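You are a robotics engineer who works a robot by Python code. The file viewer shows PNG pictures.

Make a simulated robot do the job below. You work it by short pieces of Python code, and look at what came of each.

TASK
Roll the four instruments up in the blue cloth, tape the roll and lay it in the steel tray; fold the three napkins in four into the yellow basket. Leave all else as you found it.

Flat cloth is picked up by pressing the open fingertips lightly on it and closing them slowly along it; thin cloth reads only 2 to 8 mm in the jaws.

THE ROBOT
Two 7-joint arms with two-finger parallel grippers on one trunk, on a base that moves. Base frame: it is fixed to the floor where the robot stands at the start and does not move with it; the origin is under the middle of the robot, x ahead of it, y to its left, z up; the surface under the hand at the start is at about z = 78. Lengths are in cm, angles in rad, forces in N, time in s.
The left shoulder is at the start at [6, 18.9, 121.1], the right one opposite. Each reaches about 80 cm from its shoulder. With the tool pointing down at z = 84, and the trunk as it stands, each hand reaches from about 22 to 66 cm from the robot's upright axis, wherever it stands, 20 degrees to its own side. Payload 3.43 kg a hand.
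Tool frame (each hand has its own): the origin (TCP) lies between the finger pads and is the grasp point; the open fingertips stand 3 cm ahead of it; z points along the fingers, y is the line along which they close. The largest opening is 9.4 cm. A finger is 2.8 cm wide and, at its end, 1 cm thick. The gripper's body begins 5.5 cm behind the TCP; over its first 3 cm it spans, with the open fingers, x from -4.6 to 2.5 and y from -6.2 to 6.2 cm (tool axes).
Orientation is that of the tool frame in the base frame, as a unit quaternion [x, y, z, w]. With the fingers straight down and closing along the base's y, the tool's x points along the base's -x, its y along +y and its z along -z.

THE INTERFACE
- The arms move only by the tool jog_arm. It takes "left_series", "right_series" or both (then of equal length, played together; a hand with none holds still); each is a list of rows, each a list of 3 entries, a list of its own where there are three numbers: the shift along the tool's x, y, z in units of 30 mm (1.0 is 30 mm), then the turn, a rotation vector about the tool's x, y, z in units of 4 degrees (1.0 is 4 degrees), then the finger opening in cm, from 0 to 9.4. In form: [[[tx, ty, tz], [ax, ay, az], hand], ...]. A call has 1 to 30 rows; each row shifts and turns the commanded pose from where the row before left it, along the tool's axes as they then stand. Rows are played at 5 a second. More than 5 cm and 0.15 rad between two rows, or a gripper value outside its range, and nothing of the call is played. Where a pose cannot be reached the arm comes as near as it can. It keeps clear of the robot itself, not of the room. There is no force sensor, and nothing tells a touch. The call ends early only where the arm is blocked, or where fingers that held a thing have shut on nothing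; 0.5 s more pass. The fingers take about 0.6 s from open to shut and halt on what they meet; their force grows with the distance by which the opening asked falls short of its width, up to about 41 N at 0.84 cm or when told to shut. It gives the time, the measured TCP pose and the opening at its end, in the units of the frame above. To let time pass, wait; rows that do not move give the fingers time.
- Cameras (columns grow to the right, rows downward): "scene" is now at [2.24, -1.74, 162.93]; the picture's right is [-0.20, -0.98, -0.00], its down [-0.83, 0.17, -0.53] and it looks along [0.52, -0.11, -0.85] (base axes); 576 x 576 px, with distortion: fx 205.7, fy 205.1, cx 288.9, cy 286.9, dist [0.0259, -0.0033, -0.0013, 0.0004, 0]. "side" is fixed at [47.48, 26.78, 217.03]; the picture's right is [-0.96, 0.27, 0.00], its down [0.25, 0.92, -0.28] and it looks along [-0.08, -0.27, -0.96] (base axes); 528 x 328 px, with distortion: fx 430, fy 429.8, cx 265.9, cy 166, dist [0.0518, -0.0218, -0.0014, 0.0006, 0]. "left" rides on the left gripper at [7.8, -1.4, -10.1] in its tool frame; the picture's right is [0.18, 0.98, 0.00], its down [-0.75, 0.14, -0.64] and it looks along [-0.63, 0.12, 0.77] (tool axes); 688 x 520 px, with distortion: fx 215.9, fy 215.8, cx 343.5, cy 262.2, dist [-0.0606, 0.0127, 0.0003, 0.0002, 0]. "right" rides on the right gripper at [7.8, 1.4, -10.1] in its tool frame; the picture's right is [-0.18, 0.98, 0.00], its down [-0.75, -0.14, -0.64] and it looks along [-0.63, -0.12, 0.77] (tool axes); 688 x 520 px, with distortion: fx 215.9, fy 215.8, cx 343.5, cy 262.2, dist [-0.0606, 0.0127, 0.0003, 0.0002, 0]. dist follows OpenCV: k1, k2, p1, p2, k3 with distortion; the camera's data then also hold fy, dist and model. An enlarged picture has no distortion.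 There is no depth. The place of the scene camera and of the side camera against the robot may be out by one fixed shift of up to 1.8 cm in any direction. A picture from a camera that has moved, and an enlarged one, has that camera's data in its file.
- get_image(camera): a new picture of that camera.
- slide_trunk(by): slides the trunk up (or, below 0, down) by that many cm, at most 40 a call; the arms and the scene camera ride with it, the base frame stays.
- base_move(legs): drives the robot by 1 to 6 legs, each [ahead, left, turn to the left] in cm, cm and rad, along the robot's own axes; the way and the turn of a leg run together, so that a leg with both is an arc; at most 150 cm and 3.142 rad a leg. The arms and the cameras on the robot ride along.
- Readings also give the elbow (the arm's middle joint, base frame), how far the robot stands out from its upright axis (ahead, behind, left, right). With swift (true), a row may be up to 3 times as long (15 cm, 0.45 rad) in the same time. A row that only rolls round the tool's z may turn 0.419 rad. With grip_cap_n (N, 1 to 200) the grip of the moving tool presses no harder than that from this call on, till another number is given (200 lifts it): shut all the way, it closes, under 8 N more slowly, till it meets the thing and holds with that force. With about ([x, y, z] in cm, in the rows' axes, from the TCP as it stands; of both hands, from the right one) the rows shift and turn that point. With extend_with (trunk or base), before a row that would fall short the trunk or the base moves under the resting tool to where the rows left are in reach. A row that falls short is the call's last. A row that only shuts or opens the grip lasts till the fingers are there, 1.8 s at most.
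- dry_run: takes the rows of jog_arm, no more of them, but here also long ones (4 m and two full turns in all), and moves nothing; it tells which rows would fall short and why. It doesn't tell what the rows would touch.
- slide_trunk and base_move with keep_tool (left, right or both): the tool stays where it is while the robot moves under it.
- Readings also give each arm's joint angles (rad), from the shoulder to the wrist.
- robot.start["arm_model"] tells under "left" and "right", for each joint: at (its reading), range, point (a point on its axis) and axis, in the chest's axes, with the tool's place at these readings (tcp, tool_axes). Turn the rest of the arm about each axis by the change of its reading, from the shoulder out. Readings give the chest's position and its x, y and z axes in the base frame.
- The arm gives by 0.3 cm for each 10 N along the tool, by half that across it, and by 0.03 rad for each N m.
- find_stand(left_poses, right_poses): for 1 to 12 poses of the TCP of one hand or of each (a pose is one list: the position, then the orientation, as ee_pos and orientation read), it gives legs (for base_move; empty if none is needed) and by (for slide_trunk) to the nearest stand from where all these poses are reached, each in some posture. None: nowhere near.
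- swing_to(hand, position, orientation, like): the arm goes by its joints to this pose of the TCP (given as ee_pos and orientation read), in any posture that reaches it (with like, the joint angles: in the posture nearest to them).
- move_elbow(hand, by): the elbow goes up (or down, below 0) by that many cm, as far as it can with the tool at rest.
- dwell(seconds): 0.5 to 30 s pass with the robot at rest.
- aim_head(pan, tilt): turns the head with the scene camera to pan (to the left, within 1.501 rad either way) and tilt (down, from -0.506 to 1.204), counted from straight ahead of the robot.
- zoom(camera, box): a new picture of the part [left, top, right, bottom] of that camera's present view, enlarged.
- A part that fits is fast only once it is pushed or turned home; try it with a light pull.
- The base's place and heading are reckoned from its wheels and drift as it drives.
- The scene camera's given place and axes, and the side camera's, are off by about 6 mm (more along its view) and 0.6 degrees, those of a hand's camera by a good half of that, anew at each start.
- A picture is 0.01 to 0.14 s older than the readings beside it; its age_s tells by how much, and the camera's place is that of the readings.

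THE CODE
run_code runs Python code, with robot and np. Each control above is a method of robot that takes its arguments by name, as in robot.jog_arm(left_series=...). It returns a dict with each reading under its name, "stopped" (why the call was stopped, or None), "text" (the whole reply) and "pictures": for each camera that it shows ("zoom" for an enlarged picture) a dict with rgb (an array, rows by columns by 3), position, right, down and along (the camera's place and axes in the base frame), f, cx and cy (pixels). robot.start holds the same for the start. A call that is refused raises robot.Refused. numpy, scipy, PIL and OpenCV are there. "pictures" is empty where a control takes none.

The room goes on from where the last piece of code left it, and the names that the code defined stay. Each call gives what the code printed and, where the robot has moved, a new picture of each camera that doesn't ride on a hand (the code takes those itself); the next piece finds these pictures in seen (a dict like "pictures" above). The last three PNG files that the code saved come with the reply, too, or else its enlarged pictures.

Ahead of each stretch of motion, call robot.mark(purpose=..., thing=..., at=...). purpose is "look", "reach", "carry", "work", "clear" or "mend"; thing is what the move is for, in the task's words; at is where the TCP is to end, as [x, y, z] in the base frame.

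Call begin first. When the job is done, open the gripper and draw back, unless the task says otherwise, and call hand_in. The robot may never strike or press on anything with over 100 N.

Request:
begin()

```text
The code runs in /workdir/runs/start0.
t: 0.0
left_ee_pos: [50.64, 6.08, 100.24]
left_orientation: [0.001, 1.0, 0.002, -0.005]
left_grip_width: 9.41
left_joint angles: [-0.279, 0.717, 0.291, 1.396, 0.0, 0.745, 0.278]
left_elbow: [30.68, 11.78, 138.59]
right_ee_pos: [32.64, -25.55, 105.91]
right_orientation: [-0.002, 1.0, -0.001, 0.001]
right_grip_width: 9.41
right_joint angles: [0.244, -0.061, 0.651, 2.032, -0.002, 0.517, -0.246]
right_elbow: [16.4, -21.5, 148.19]
trunk travel left (down, up): [-78.3, 20.7]
robot x, y, heading: [-0.04, 0.07, -0.003]
stands out: [56.0, 23.0, 27.0, 32.0]
chest position: [0.18, -0.06, 121.08]
chest axes: [[1.0, 0.0, -0.0016], [0.0, 1.0, 0.0005], [0.0016, -0.0005, 1.0]]
head pan, tilt: [-0.204, 1.012]
at 0 s; pictures: scene, side
```

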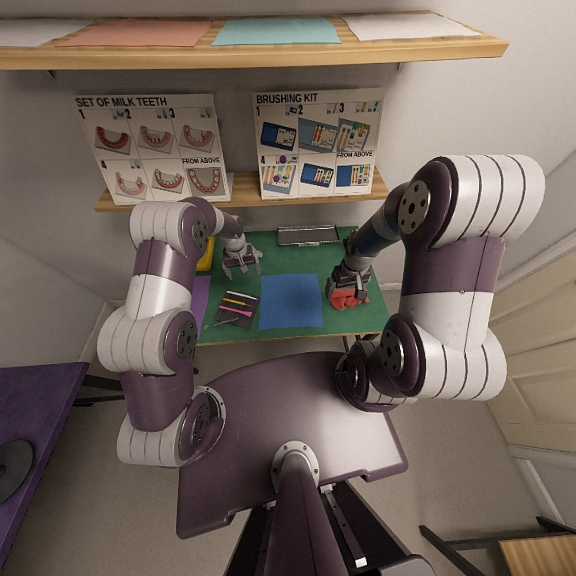

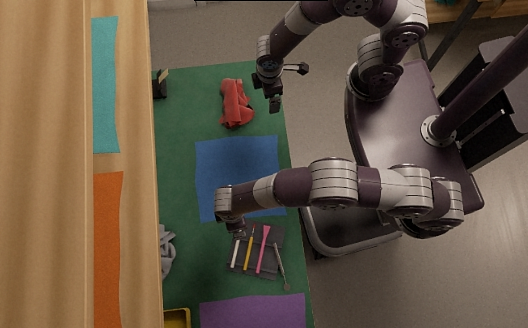

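```python
from PIL import Image
import cv2, json
print(robot.start.keys())
print(robot.start["arm_model"])
def save(p,name,scale=1):
    im=Image.fromarray(p['rgb'])
    if scale!=1: im=im.resize((int(im.width*scale),int(im.height*scale)),Image.LANCZOS)
    im.save(name)
z=robot.zoom(camera='scene',box=[170,200,410,360]); print(z['text']); 
print({k:v for k,v in z['pictures']['zoom'].items() if k!='rgb'}, z['pictures']['zoom']['rgb'].shape)
save(z['pictures']['zoom'],'a.png')
l=robot.get_image(camera='left'); r=robot.get_image(camera='right')
print({k:v for k,v in l['pictures']['left'].items() if k!='rgb'})
save(l['pictures']['left'],'b.png',1.5);save(r['pictures']['right'],'c.png',1.5)
```

```text
dict_keys(['stopped', 'text', 't', 'left_ee_pos', 'left_orientation', 'left_grip_width', 'left_joint angles', 'left_elbow', 'right_ee_pos', 'right_orientation', 'right_grip_width', 'right_joint angles', 'right_elbow', 'trunk travel left (down, up)', 'robot x, y, heading', 'stands out', 'chest position', 'chest axes', 'head pan, tilt', 'pictures', 'arm_model'])
{'left': {'at': [-0.27925, 0.71785, 0.29199, 1.39626, -0.00052, 0.74508, 0.27751], 'range': [[-2.25147, 2.25147], [-0.31416, 2.70526], [-0.45379, 1.65806], [0.03491, 2.56563], [-2.86234, 2.86234], [-2.00713, 0.95993], [-3.00197, 3.00197]], 'point': [[5.83, 18.94, -9.96], [5.81, 18.95, 0.04], [15.83, 16.08, 12.01], [30.52, 11.87, 17.55], [38.58, 9.55, 13.47], [50.46, 6.14, -0.15], [50.41, 6.16, -7.15]], 'axis': [[-0.0016, 0.0005, 1.0], [0.2757, 0.9612, -0.0001], [0.2757, 0.9612, -0.0001], [0.2757, 0.9612, -0.0001], [-0.6461, 0.1854, 0.7404], [0.276, 0.9612, 0.0002], [0.0075, -0.0024, 1.0]], 'slides': [False, False, False, False, False, False, False], 'tcp': [50.31, 6.19, -20.65], 'tool_axes': [[-1.0, 0.0022, 0.0076], [0.0022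, 1.0, 0.0024], [-0.0075, 0.0024, -1.0]]}, 'right': {'at': [0.24417, -0.06196, 0.65083, 2.03174, -0.00244, 0.51662, -0.24609], 'range': [[-2.25147, 2.25147], [-0.31416, 2.70526], [-0.45379, 1.65806], [0.03491, 2.56563], [-2.86234, 2.86234], [-2.00713, 0.95993], [-3.00197, 3.00197]], 'point': [[5.83, -18.82, -9.94], [5.81, -18.82, 0.06], [4.83, -18.57, 15.9], [16.17, -21.39, 27.2], [23.28, -23.16, 21.43], [32.18, -25.39, 5.49], [32.22, -25.41, -1.51]], 'axis': [[0.0016, -0.0005, -1.0], [0.2417, 0.9703, -0.0002], [0.2417, 0.9703, -0.0002], [0.2417, 0.9703, -0.0002], [0.4843, -0.1208, -0.8665], [0.2397, 0.9709, -0.0014], [0.0054, -0.0028, -1.0]], 'slides': [False, False, False, False, False, False, False], 'tcp': [32.3, -25.44, -15.01], 'tool_axes': [[-1.0, -0.0042, -0.0054], [-0.0042, 1.0, -0.0028], [0.0054, -0.0028, -1.0]]}}
2.42 times; it has an f, cx and cy of its own
{'position': array([  2.24,  -1.74, 162.93]), 'right': array([-2.028e-01, -9.792e-01, -2.000e-04]), 'down': array([-0.8316,  0.1723, -0.5279]), 'along': array([ 0.517 , -0.1069, -0.8493]), 'f': 497.9, 'cx': 285.4, 'cy': 304.1, 'age_s': 0.046} (576, 576, 3)
{'position': array([ 42.94,   4.59, 110.51]), 'right': array([-0.1825,  0.9832,  0.0065]), 'down': array([0.7607, 0.137 , 0.6345]), 'along': array([ 0.623 ,  0.1207, -0.7729]), 'f': 215.9, 'cx': 343.5, 'cy': 262.2, 'fy': 215.8, 'dist': array([-0.0606,  0.0127,  0.0003,  0.0002,  0.    ]), 'model': 'radial', 'age_s': 0.027}
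at 0 s; pictures: a.png, b.png, c.png
```

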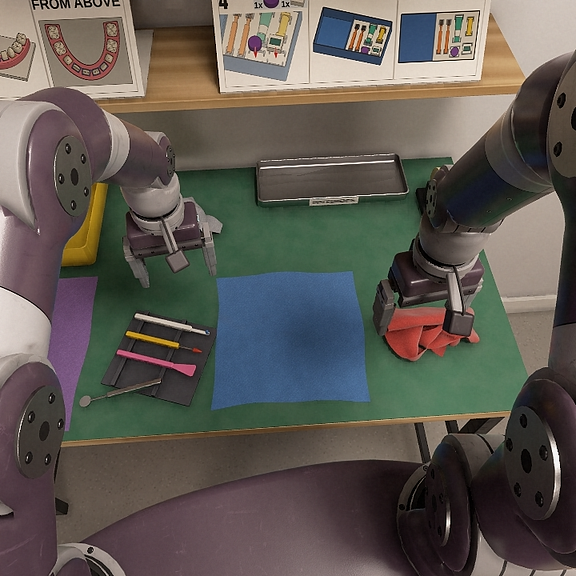

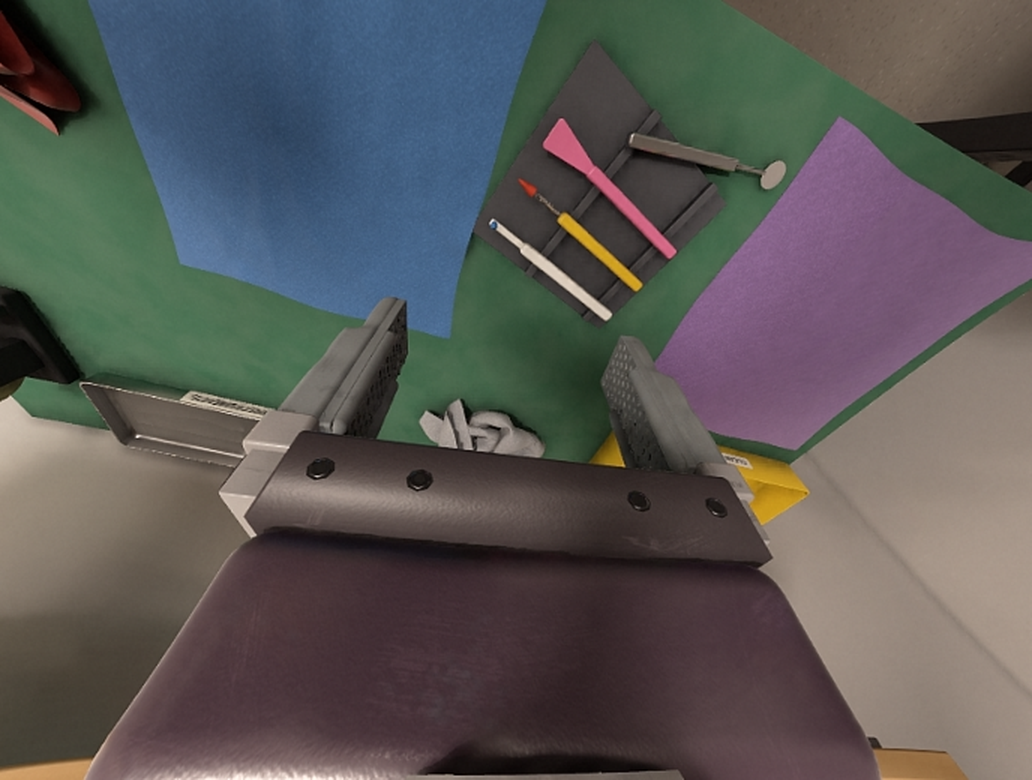

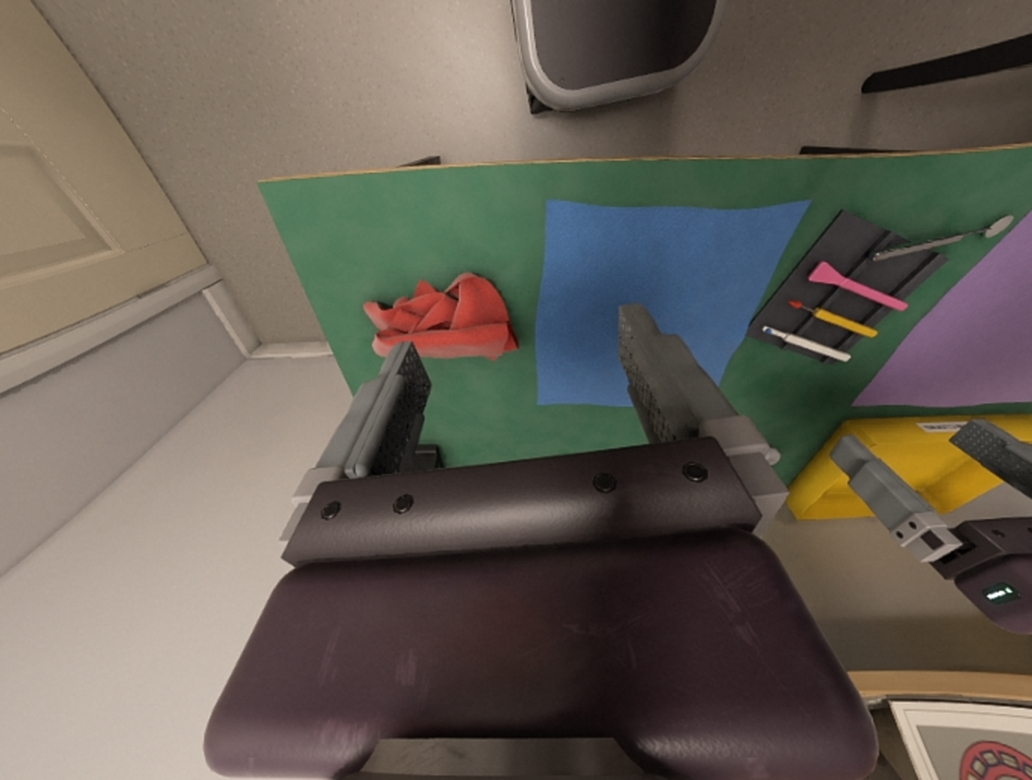

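```python
def zoom(cam,box,name=None,scale=1):
    z=robot.zoom(camera=cam,box=box)
    p=z['pictures']['zoom']
    if name: save(p,name,scale)
    return p
zoom('side',[130,40,330,328],'a.png',2)
zoom('scene',[0,0,520,230],'b.png',2)
zoom('scene',[260,210,380,260],'c.png',2)
```

```text
at 0 s; pictures: a.png, b.png, c.png
```

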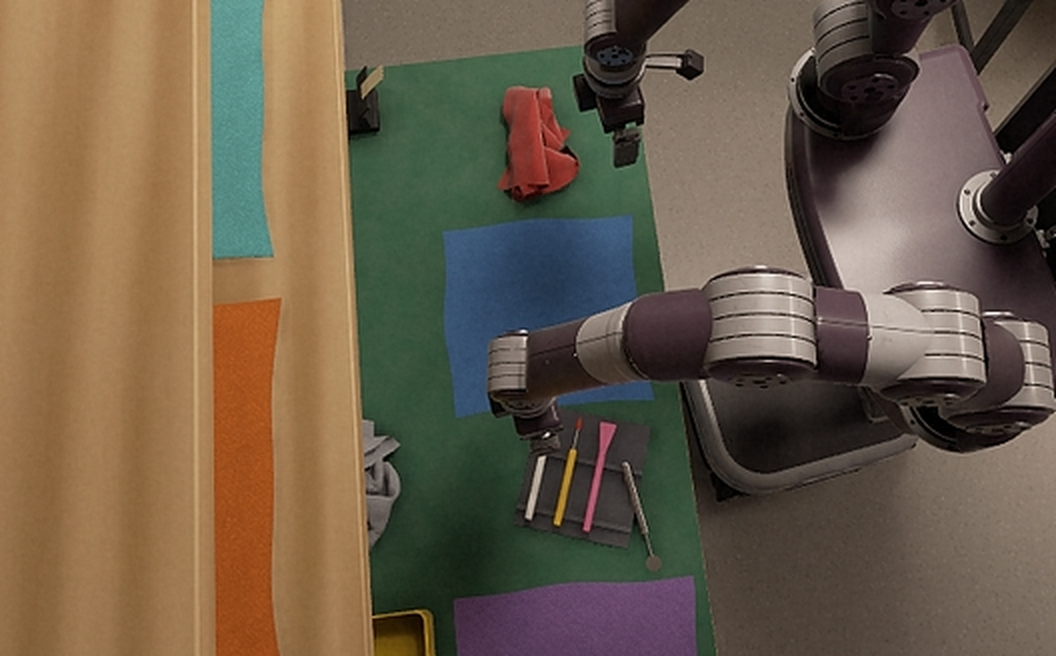

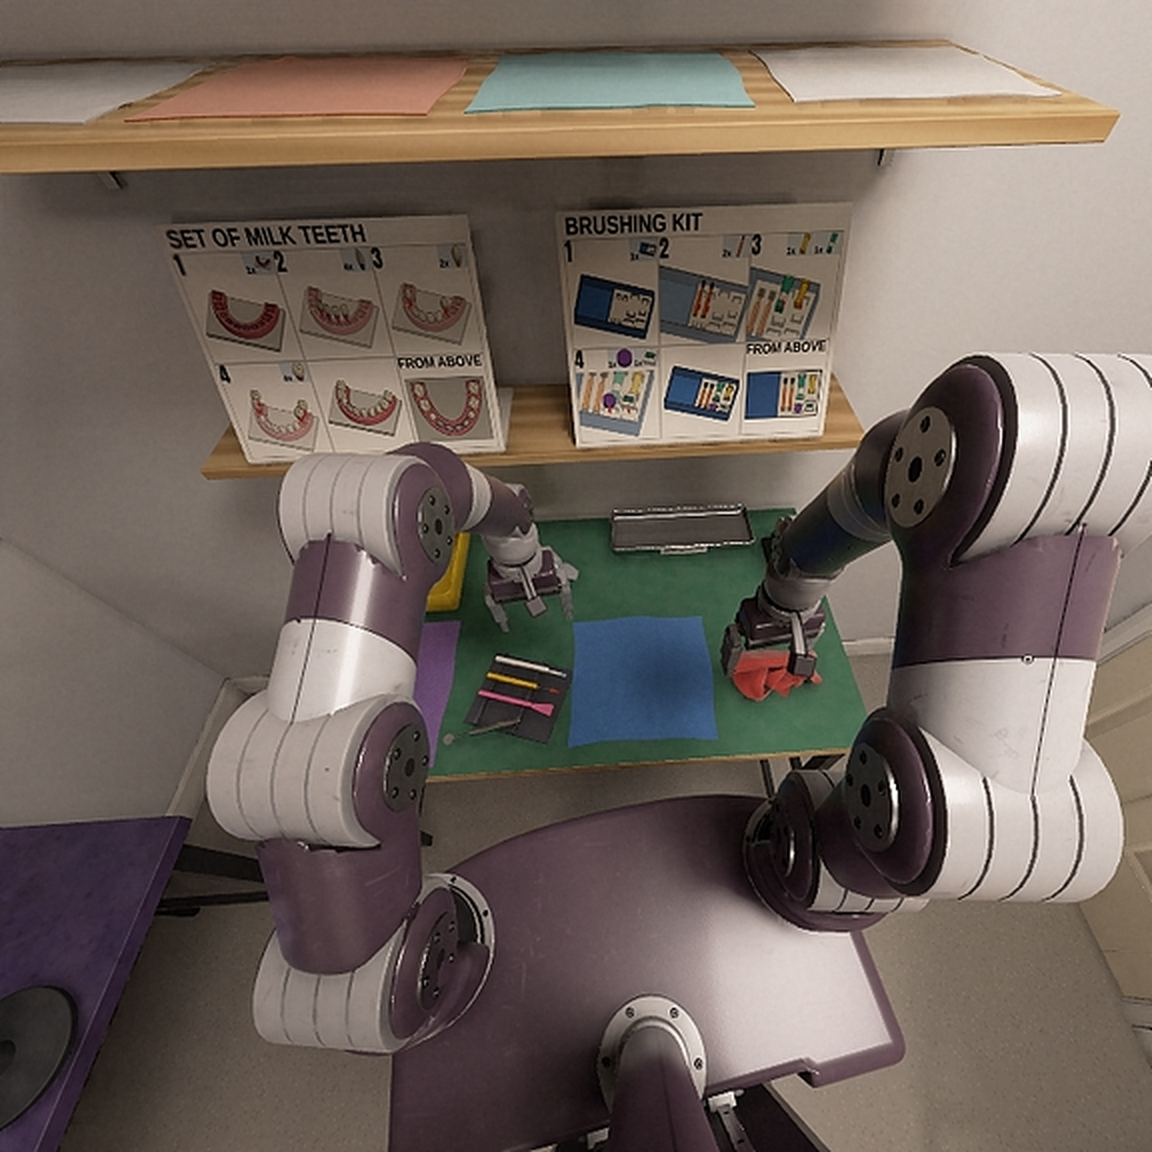

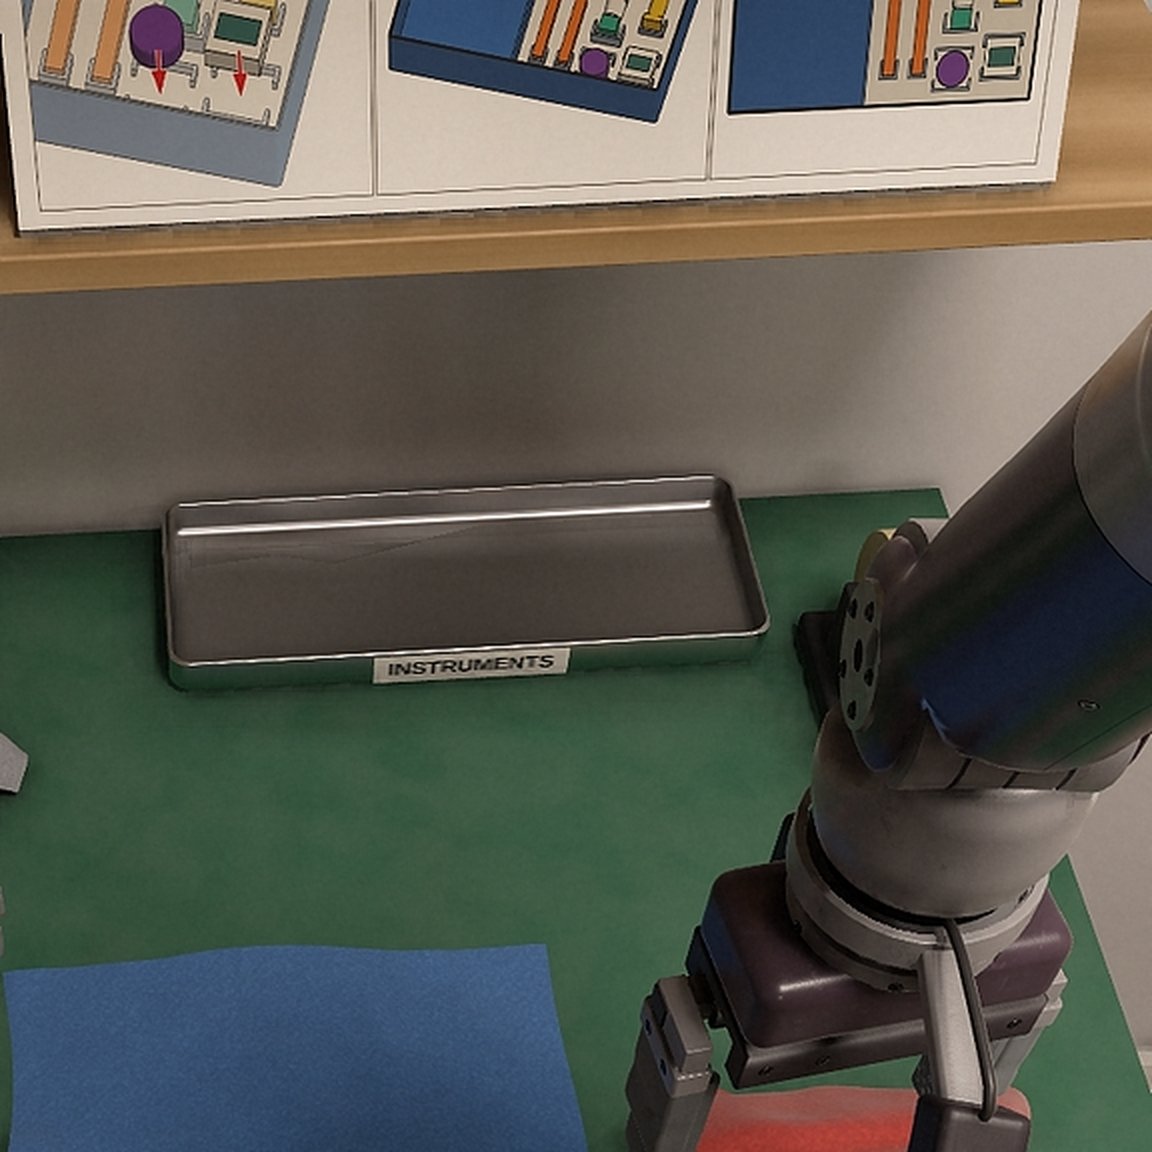

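```python
from scipy.spatial.transform import Rotation as Rot
def Rcam(p): return np.stack([p['right'],p['down'],p['along']],1)
def Kd(p):
    K=np.array([[p['f'],0,p['cx']],[0,p.get('fy',p['f']),p['cy']],[0,0,1.]])
    d=np.array(p.get('dist',np.zeros(5)),float)
    return K,d
def ray(p,uv):
    K,d=Kd(p)
    uv=np.array(uv,float).reshape(-1,1,2)
    n=cv2.undistortPointsIter(uv,K,d,None,None,(cv2.TERM_CRITERIA_COUNT|cv2.TERM_CRITERIA_EPS,50,1e-9)).reshape(-1,2)
    v=np.c_[n,np.ones(len(n))]@Rcam(p).T
    return v/np.linalg.norm(v,axis=1,keepdims=True)
def onz(p,uv,z):
    v=ray(p,uv); o=np.array(p['position'])
    return np.squeeze(o+v*((z-o[2])/v[:,2])[:,None])
def proj(p,X):
    X=np.array(X,float).reshape(-1,3)
    c=(X-p['position'])@Rcam(p)
    K,d=Kd(p)
    n=c[:,:2]/c[:,2:]
    r2=(n**2).sum(1)
    rad=1+d[0]*r2+d[1]*r2**2+d[4]*r2**3
    x=n[:,0]*rad+2*d[2]*n[:,0]*n[:,1]+d[3]*(r2+2*n[:,0]**2)
    y=n[:,1]*rad+d[2]*(r2+2*n[:,1]**2)+2*d[3]*n[:,0]*n[:,1]
    uv=np.c_[K[0,0]*x+K[0,2],K[1,1]*y+K[1,2]]
    uv[(c[:,2]<=0)|(r2>9)]=-1e4
    return np.squeeze(uv)
def tri(*obs):
    A=np.zeros((3,3));b=np.zeros(3)
    for p,uv in obs:
        v=ray(p,uv)[0];M=np.eye(3)-np.outer(v,v);A+=M;b+=M@p['position']
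    X=np.linalg.solve(A,b)
    res=[np.linalg.norm(np.cross(X-p['position'],ray(p,uv)[0])) for p,uv in obs]
    return X.round(2),np.round(res,2)
from PIL import ImageDraw
def ortho(p,x0,x1,y0,y1,z=78,s=10,name=None,grid=5,pts=None):
    # top-down picture: up = +x, left = +y
    H=int((x1-x0)*s);W=int((y1-y0)*s)
    xs=x1-(np.arange(H)+.5)/s; ys=y1-(np.arange(W)+.5)/s
    X,Y=np.meshgrid(xs,ys,indexing='ij')
    uv=proj(p,np.c_[X.ravel(),Y.ravel(),np.full(X.size,z)]).reshape(H,W,2).astype(np.float32)
    im=cv2.remap(p['rgb'],uv[...,0],uv[...,1],cv2.INTER_CUBIC)
    I=Image.fromarray(im)
    if grid:
        D=ImageDraw.Draw(I,'RGBA')
        for x in np.arange(np.ceil(x0/grid)*grid,x1,grid):
            D.line([(0,(x1-x)*s),(W,(x1-x)*s)],fill=(255,255,255,60)); D.text((2,(x1-x)*s),'%g'%x,fill=(255,255,0,255))
        for y in np.arange(np.ceil(y0/grid)*grid,y1,grid):
            D.line([((y1-y)*s,0),((y1-y)*s,H)],fill=(255,255,255,60)); D.text(((y1-y)*s+2,2),'%g'%y,fill=(255,255,0,255))
        if pts is not None:
            for q in pts:
                u,v=(y1-q[1])*s,(x1-q[0])*s; D.ellipse([u-3,v-3,u+3,v+3],outline=(255,0,0,255))
    if name: I.save(name)
    return I if grid else im
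S0=robot.start['pictures']['scene'];D0=robot.start['pictures']['side'];L0=l['pictures']['left'];R0=r['pictures']['right']
zs=zoom('scene',[170,200,410,360])
ortho(zs,20,90,-60,60,name='a.png')
ortho(D0,20,90,-60,60,name='b.png')
ortho(L0,20,90,-60,60,name='c.png')
```

```text
at 0 s; pictures: a.png, b.png, c.png
```

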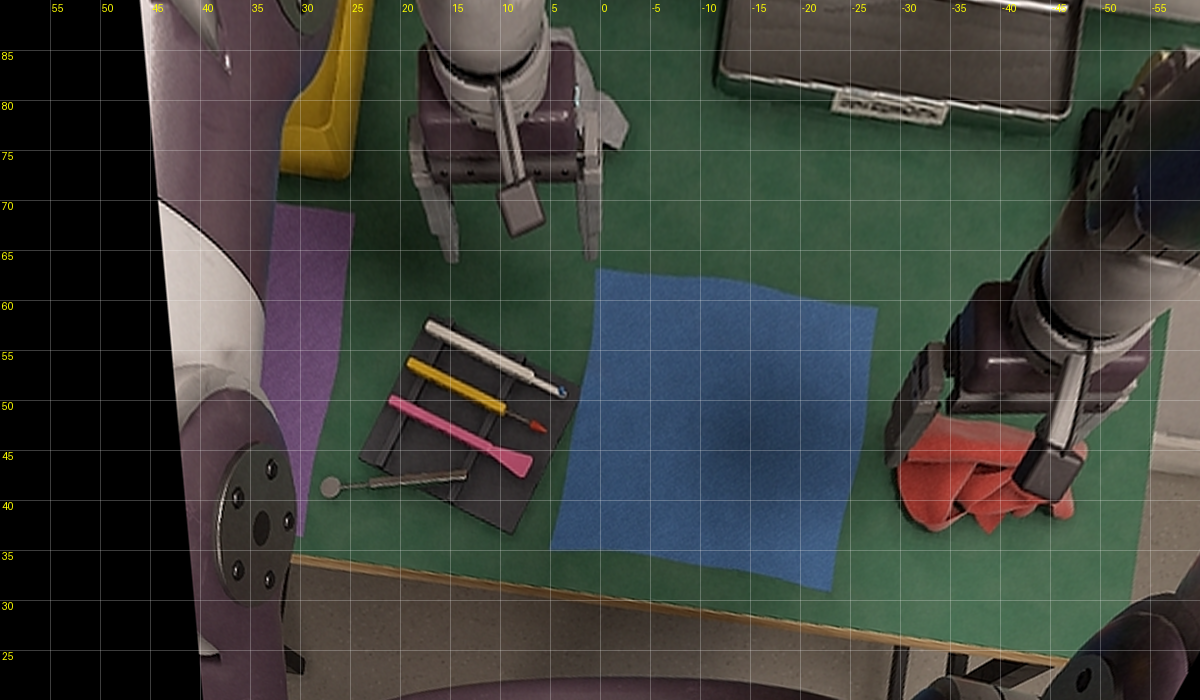

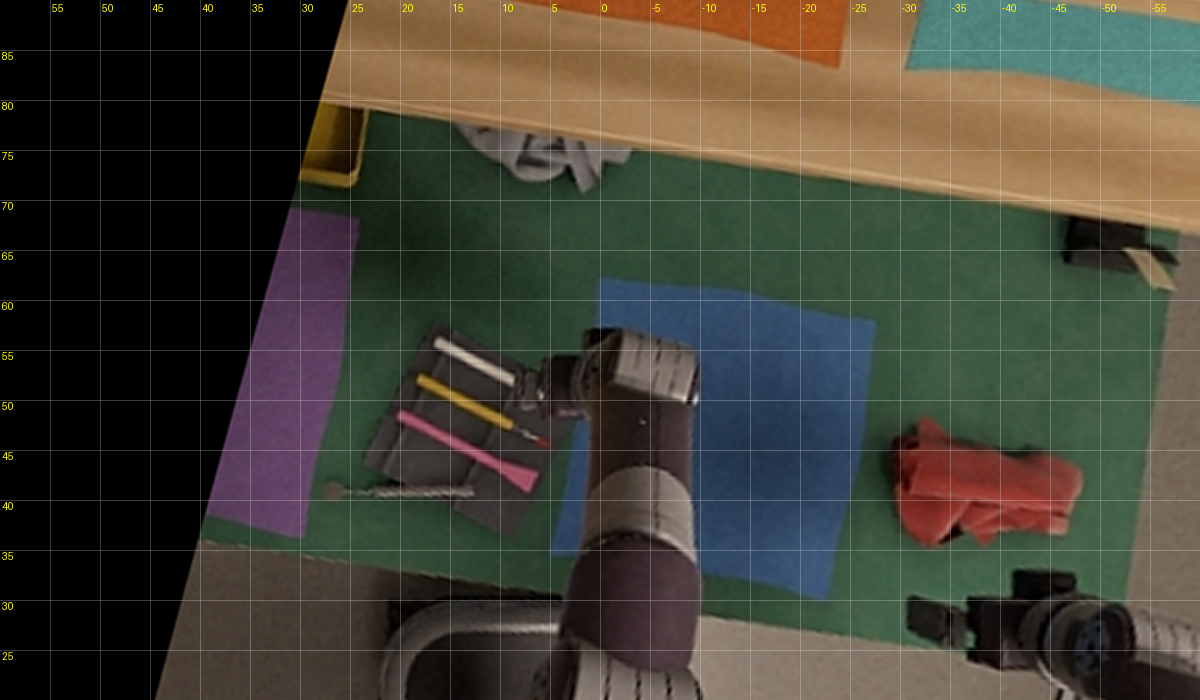

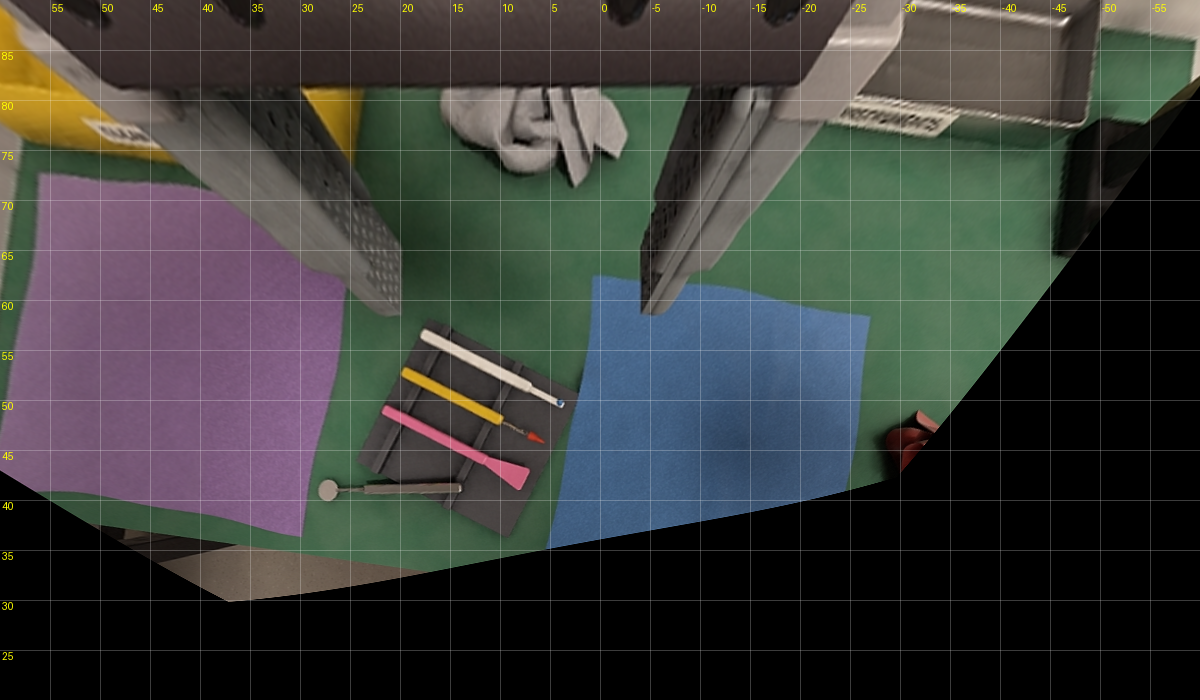

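```python
zoom('side',[140,55,190,105],'a.png',2)
pi_=zoom('left',[300,15,540,230],'b.png',2)
zoom('left',[0,150,200,330],'c.png',2)
```

```text
at 0 s; pictures: a.png, b.png, c.png
```

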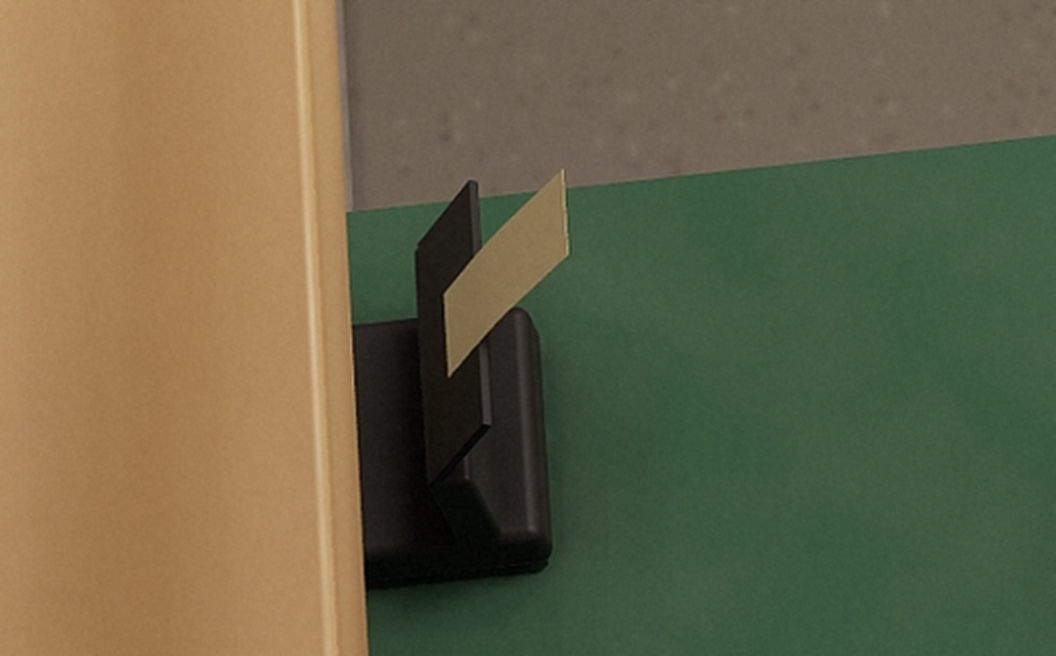

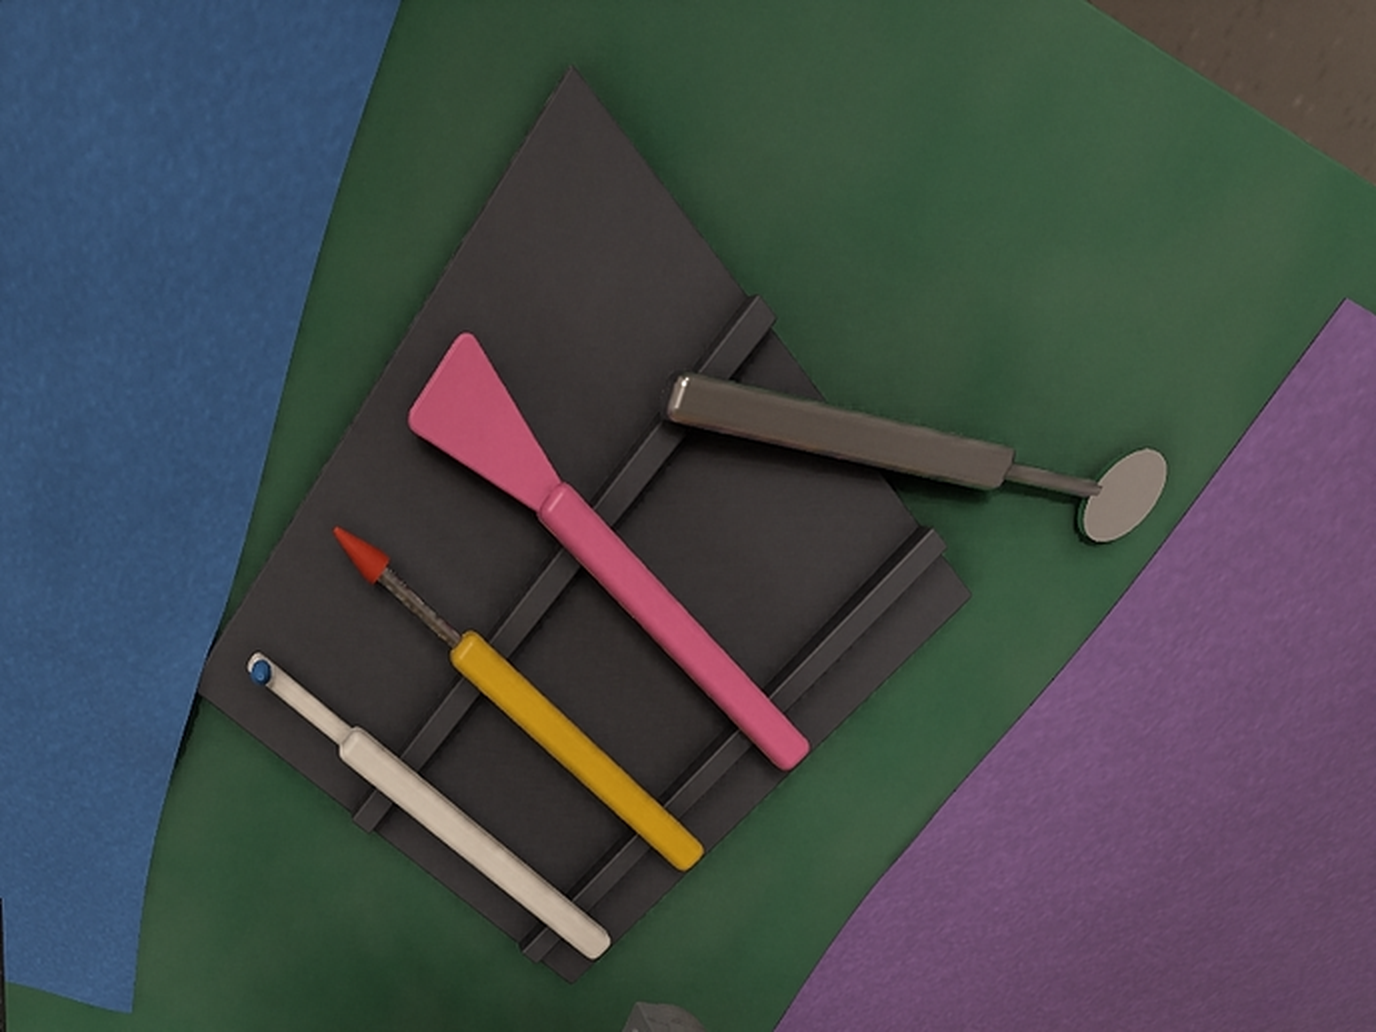

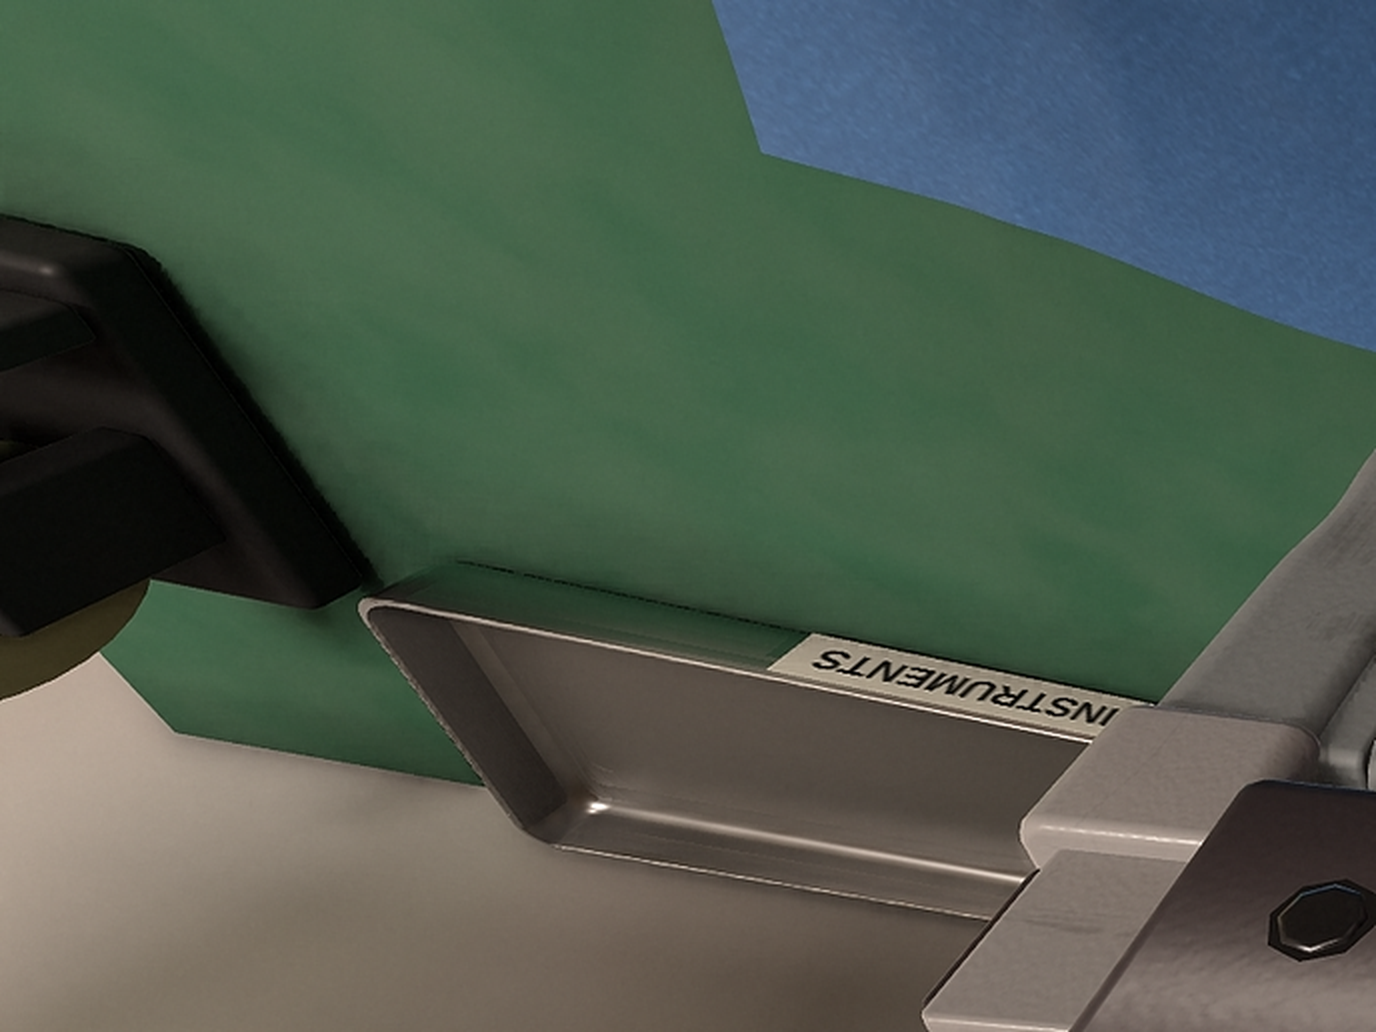

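```python
zL=zoom('left',[300,15,540,230]); zR=zoom('right',[485,120,688,260]); zS=zoom('scene',[195,275,270,340]); zD=zoom('side',[215,215,305,300])
for n,p in zip('abc',[zR,zS,zD]):
    ortho(p,33,63,-2,32,z=78,s=30,name=n+'.png')
```

```text
at 0 s; pictures: a.png, b.png, c.png
```

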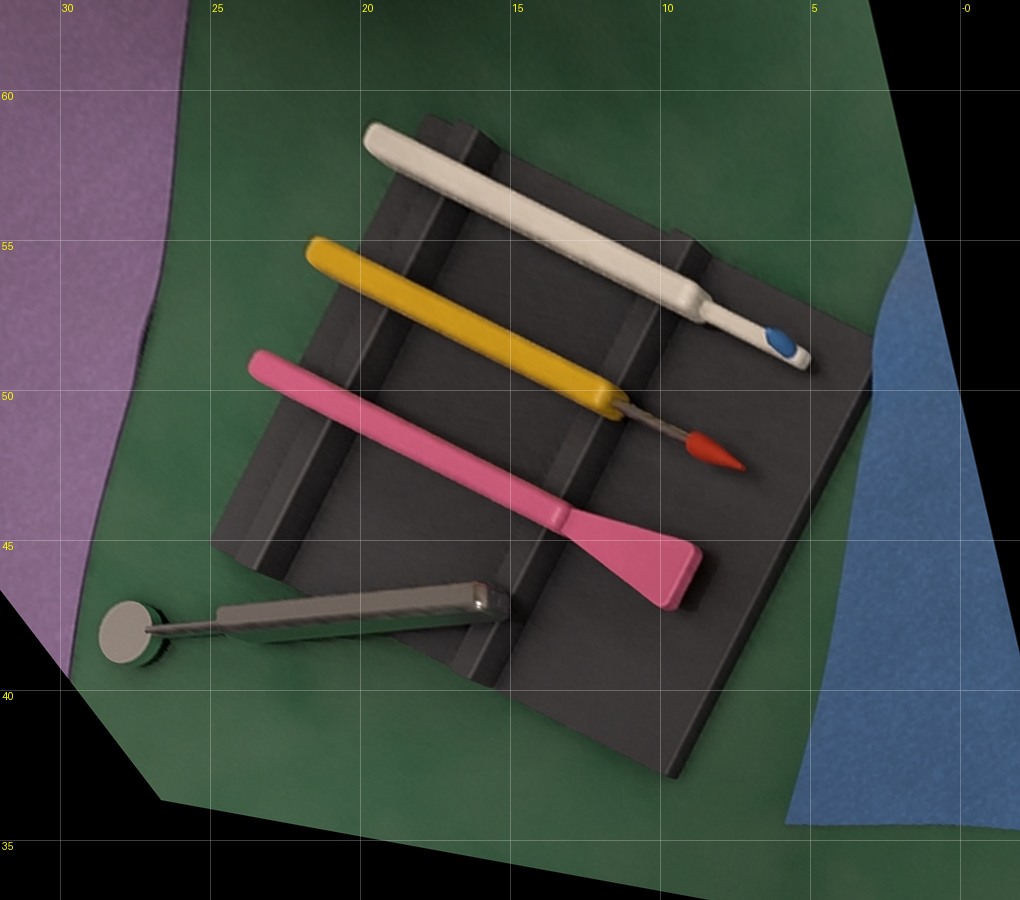

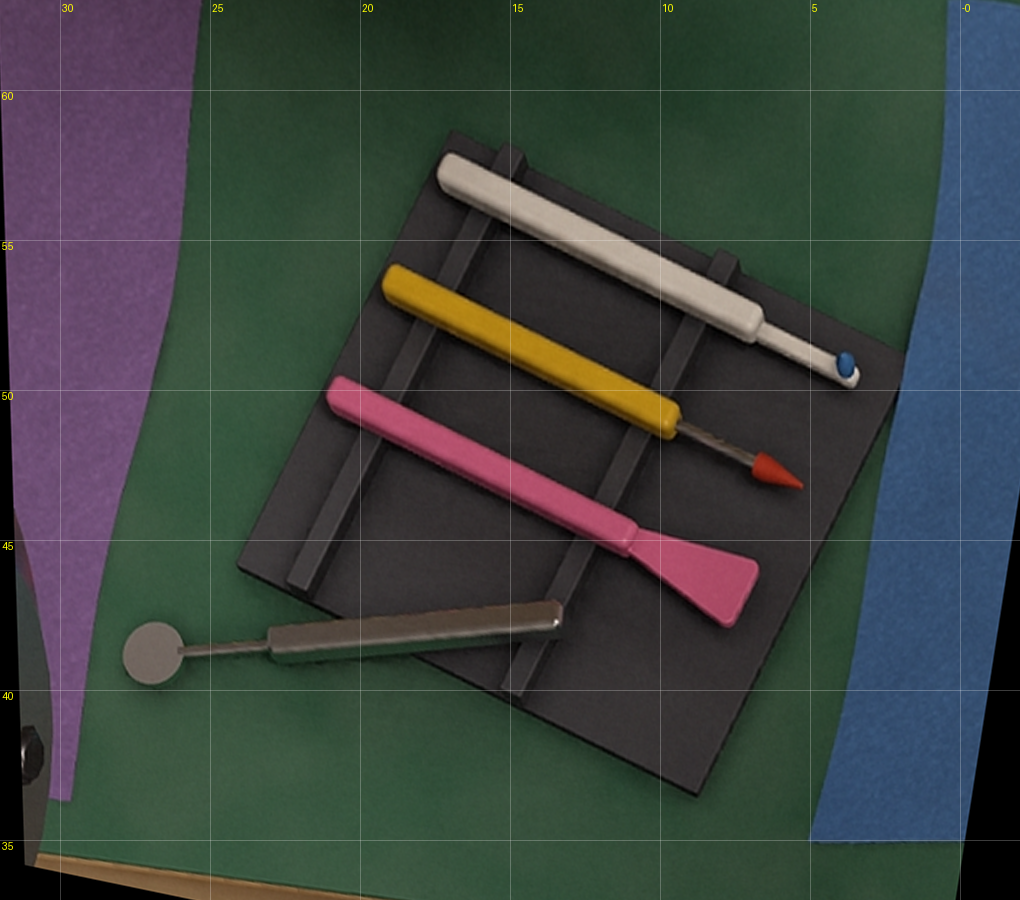

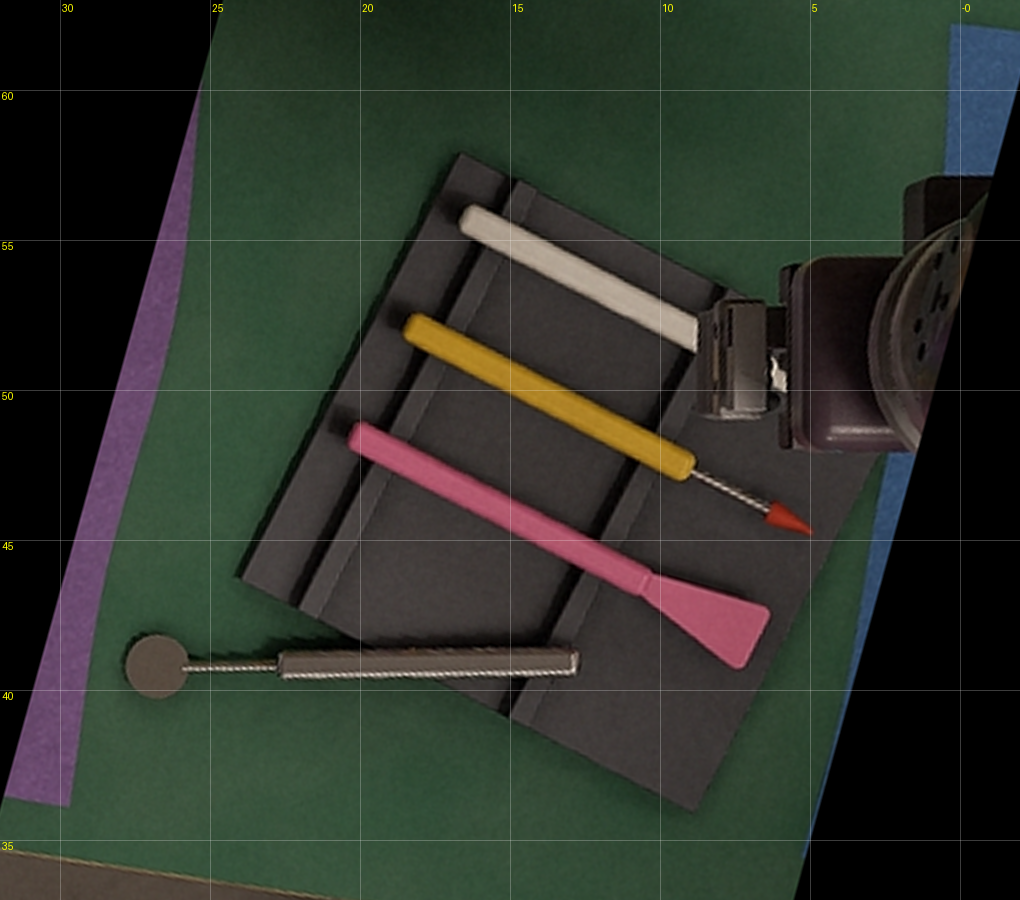

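```python
ortho(zL,33,63,-2,32,z=78,s=30,name='a.png')
```

```text
at 0 s; pictures: a.png
```

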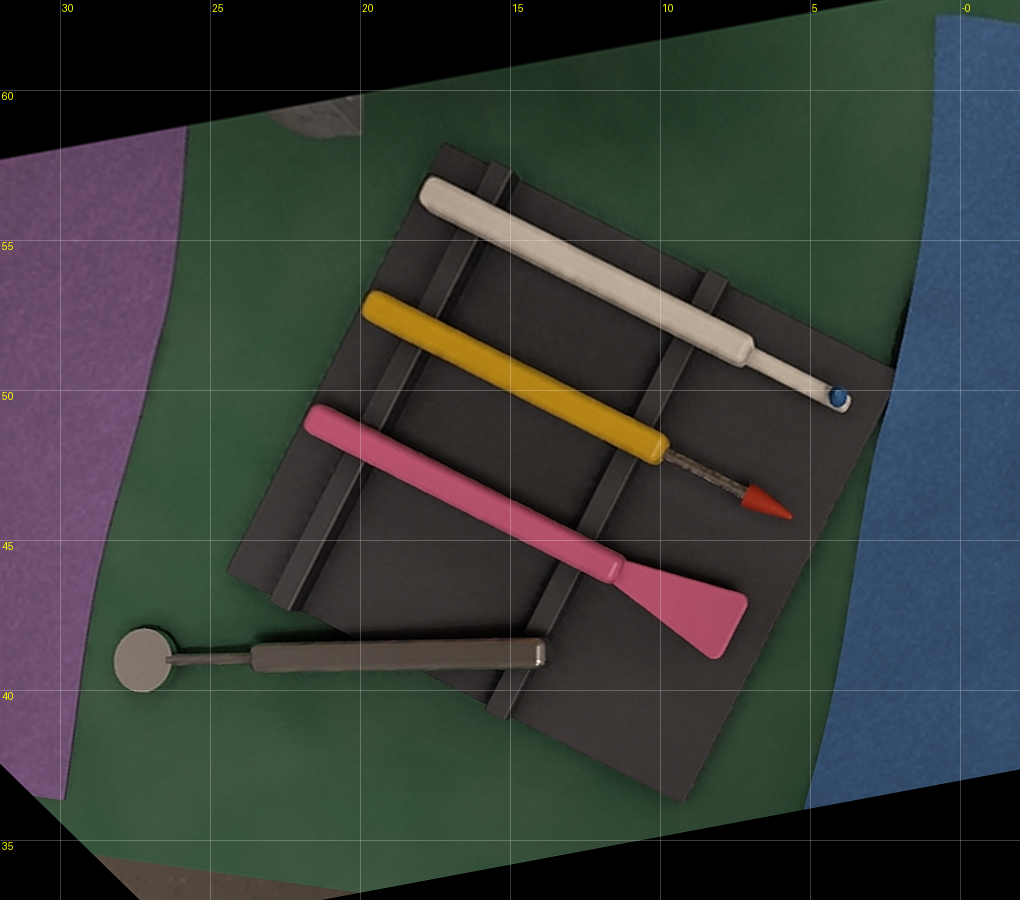

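```python
def triw(*obs):
    A=np.zeros((3,3));b=np.zeros(3);vs=[]
    for p,W in obs:
        v=np.array(W,float)-p['position'];v/=np.linalg.norm(v);vs.append(v);M=np.eye(3)-np.outer(v,v);A+=M;b+=M@p['position']
    X=np.linalg.solve(A,b)
    return X.round(2),np.round([np.linalg.norm(np.cross(X-o[0]['position'],v)) for o,v in zip(obs,vs)],2)
def ow(px,x1=63,y1=32,s=30,z=78): return [x1-px[1]/s,y1-px[0]/s,z]
pts={'mat near':[(684,801),(674,778),(696,795),(695,812)],
'mat left':[(226,571),(210,540),(237,564),(241,578)],
'mat far':[(445,143),(430,114),(452,130),(461,152)],
'mirror c':[(143,660),(126,632),(153,653),(157,666)],
'red tip':[(793,517),(746,469),(804,487),(813,534)],
'white end':[(427,190),(370,135),(446,166),(466,218)],
'yellow end':[(369,303),(312,248),(391,277),(410,326)],
'pink end':[(311,417),(254,362),(335,389),(355,434)],
'mirror end':[(541,653),(481,594),(558,611),(576,661)],
'mirror neck':[(256,657),(219,614),(272,636),(282,664)],
'pink neck':[(617,568),(560,514),(631,534),(647,583)],
}
for k,v in pts.items():
    o=[(p,ow(q)) for p,q in zip([zL,zR,zS,zD],v)]
    print(k,'LR',*triw(*o[:2]),'SD',*triw(*o[2:]),'all',*triw(*o))
print('teal FL',tri((S0,(212,45)),(D0,(119.5,151))),'teal FR',tri((S0,(341,43)),(D0,(118,16))))
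print('orange FR',tri((S0,(194,46)),(D0,(123,171))))
```

```text
mat near LR [36.65  8.96 78.83] [0.21 0.21] SD [36.07  8.82 78.88] [0.15 0.15] all [36.37  8.88 78.79] [0.23 0.44 0.24 0.37]
mat left LR [44.11 23.42 79.4 ] [0.25 0.25] SD [43.79 23.93 78.76] [0.07 0.07] all [43.99 23.87 78.91] [0.07 0.51 0.22 0.26]
mat far LR [58.03 16.67 78.98] [0.28 0.28] SD [57.86 16.69 79.2 ] [0.03 0.03] all [57.95 16.67 79.04] [0.22 0.33 0.04 0.11]
mirror c LR [41.22 26.12 79.38] [0.18 0.18] SD [40.87 26.71 78.72] [0.06 0.06] all [41.08 26.66 78.82] [0.03 0.47 0.2  0.26]
red tip LR [45.78  5.36 80.3 ] [0.25 0.25] SD [45.31  5.15 80.61] [0.18 0.18] all [45.53  5.2  80.51] [0.29 0.37 0.22 0.3 ]
white end LR [55.72 16.49 80.84] [0.28 0.28] SD [55.61 16.59 80.79] [0.09 0.09] all [55.68 16.56 80.78] [0.2  0.35 0.04 0.16]
yellow end LR [52.21 18.2  80.93] [0.25 0.25] SD [52.09 18.4  80.67] [0.1 0.1] all [52.19 18.36 80.75] [0.14 0.37 0.09 0.2 ]
pink end LR [48.71 19.92 81.01] [0.22 0.22] SD [48.55 20.22 80.56] [0.08 0.08] all [48.67 20.17 80.71] [0.09 0.39 0.14 0.2 ]
mirror end LR [41.58 12.95 81.02] [0.23 0.23] SD [41.16 12.98 80.95] [0.13 0.13] all [41.38 12.98 80.93] [0.13 0.42 0.16 0.3 ]
mirror neck LR [41.38 22.01 80.24] [0.2 0.2] SD [41.   22.56 79.6 ] [0.11 0.11] all [41.22 22.5  79.7 ] [0.03 0.5  0.2  0.32]
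pink neck LR [44.15 10.72 80.79] [0.22 0.22] SD [43.7  10.65 80.84] [0.13 0.13] all [43.93 10.66 80.82] [0.18 0.39 0.18 0.3 ]
teal FL (array([ 63.81,   0.27, 153.05]), array([0.06, 0.06])) teal FR (array([ 59.71, -23.73, 153.15]), array([0., 0.]))
orange FR (array([ 63.88,   3.59, 153.  ]), array([0.05, 0.05]))
at 0 s; pictures: none, as the robot has not moved
```

```python
zR2=zoom('right',[500,380,688,520],'a.png',1.5)
zS2=zoom('scene',[80,160,240,280],'b.png',2)
zS3=zoom('scene',[300,160,420,280],'c.png',2)
```

```text
at 0 s; pictures: a.png, b.png, c.png
```

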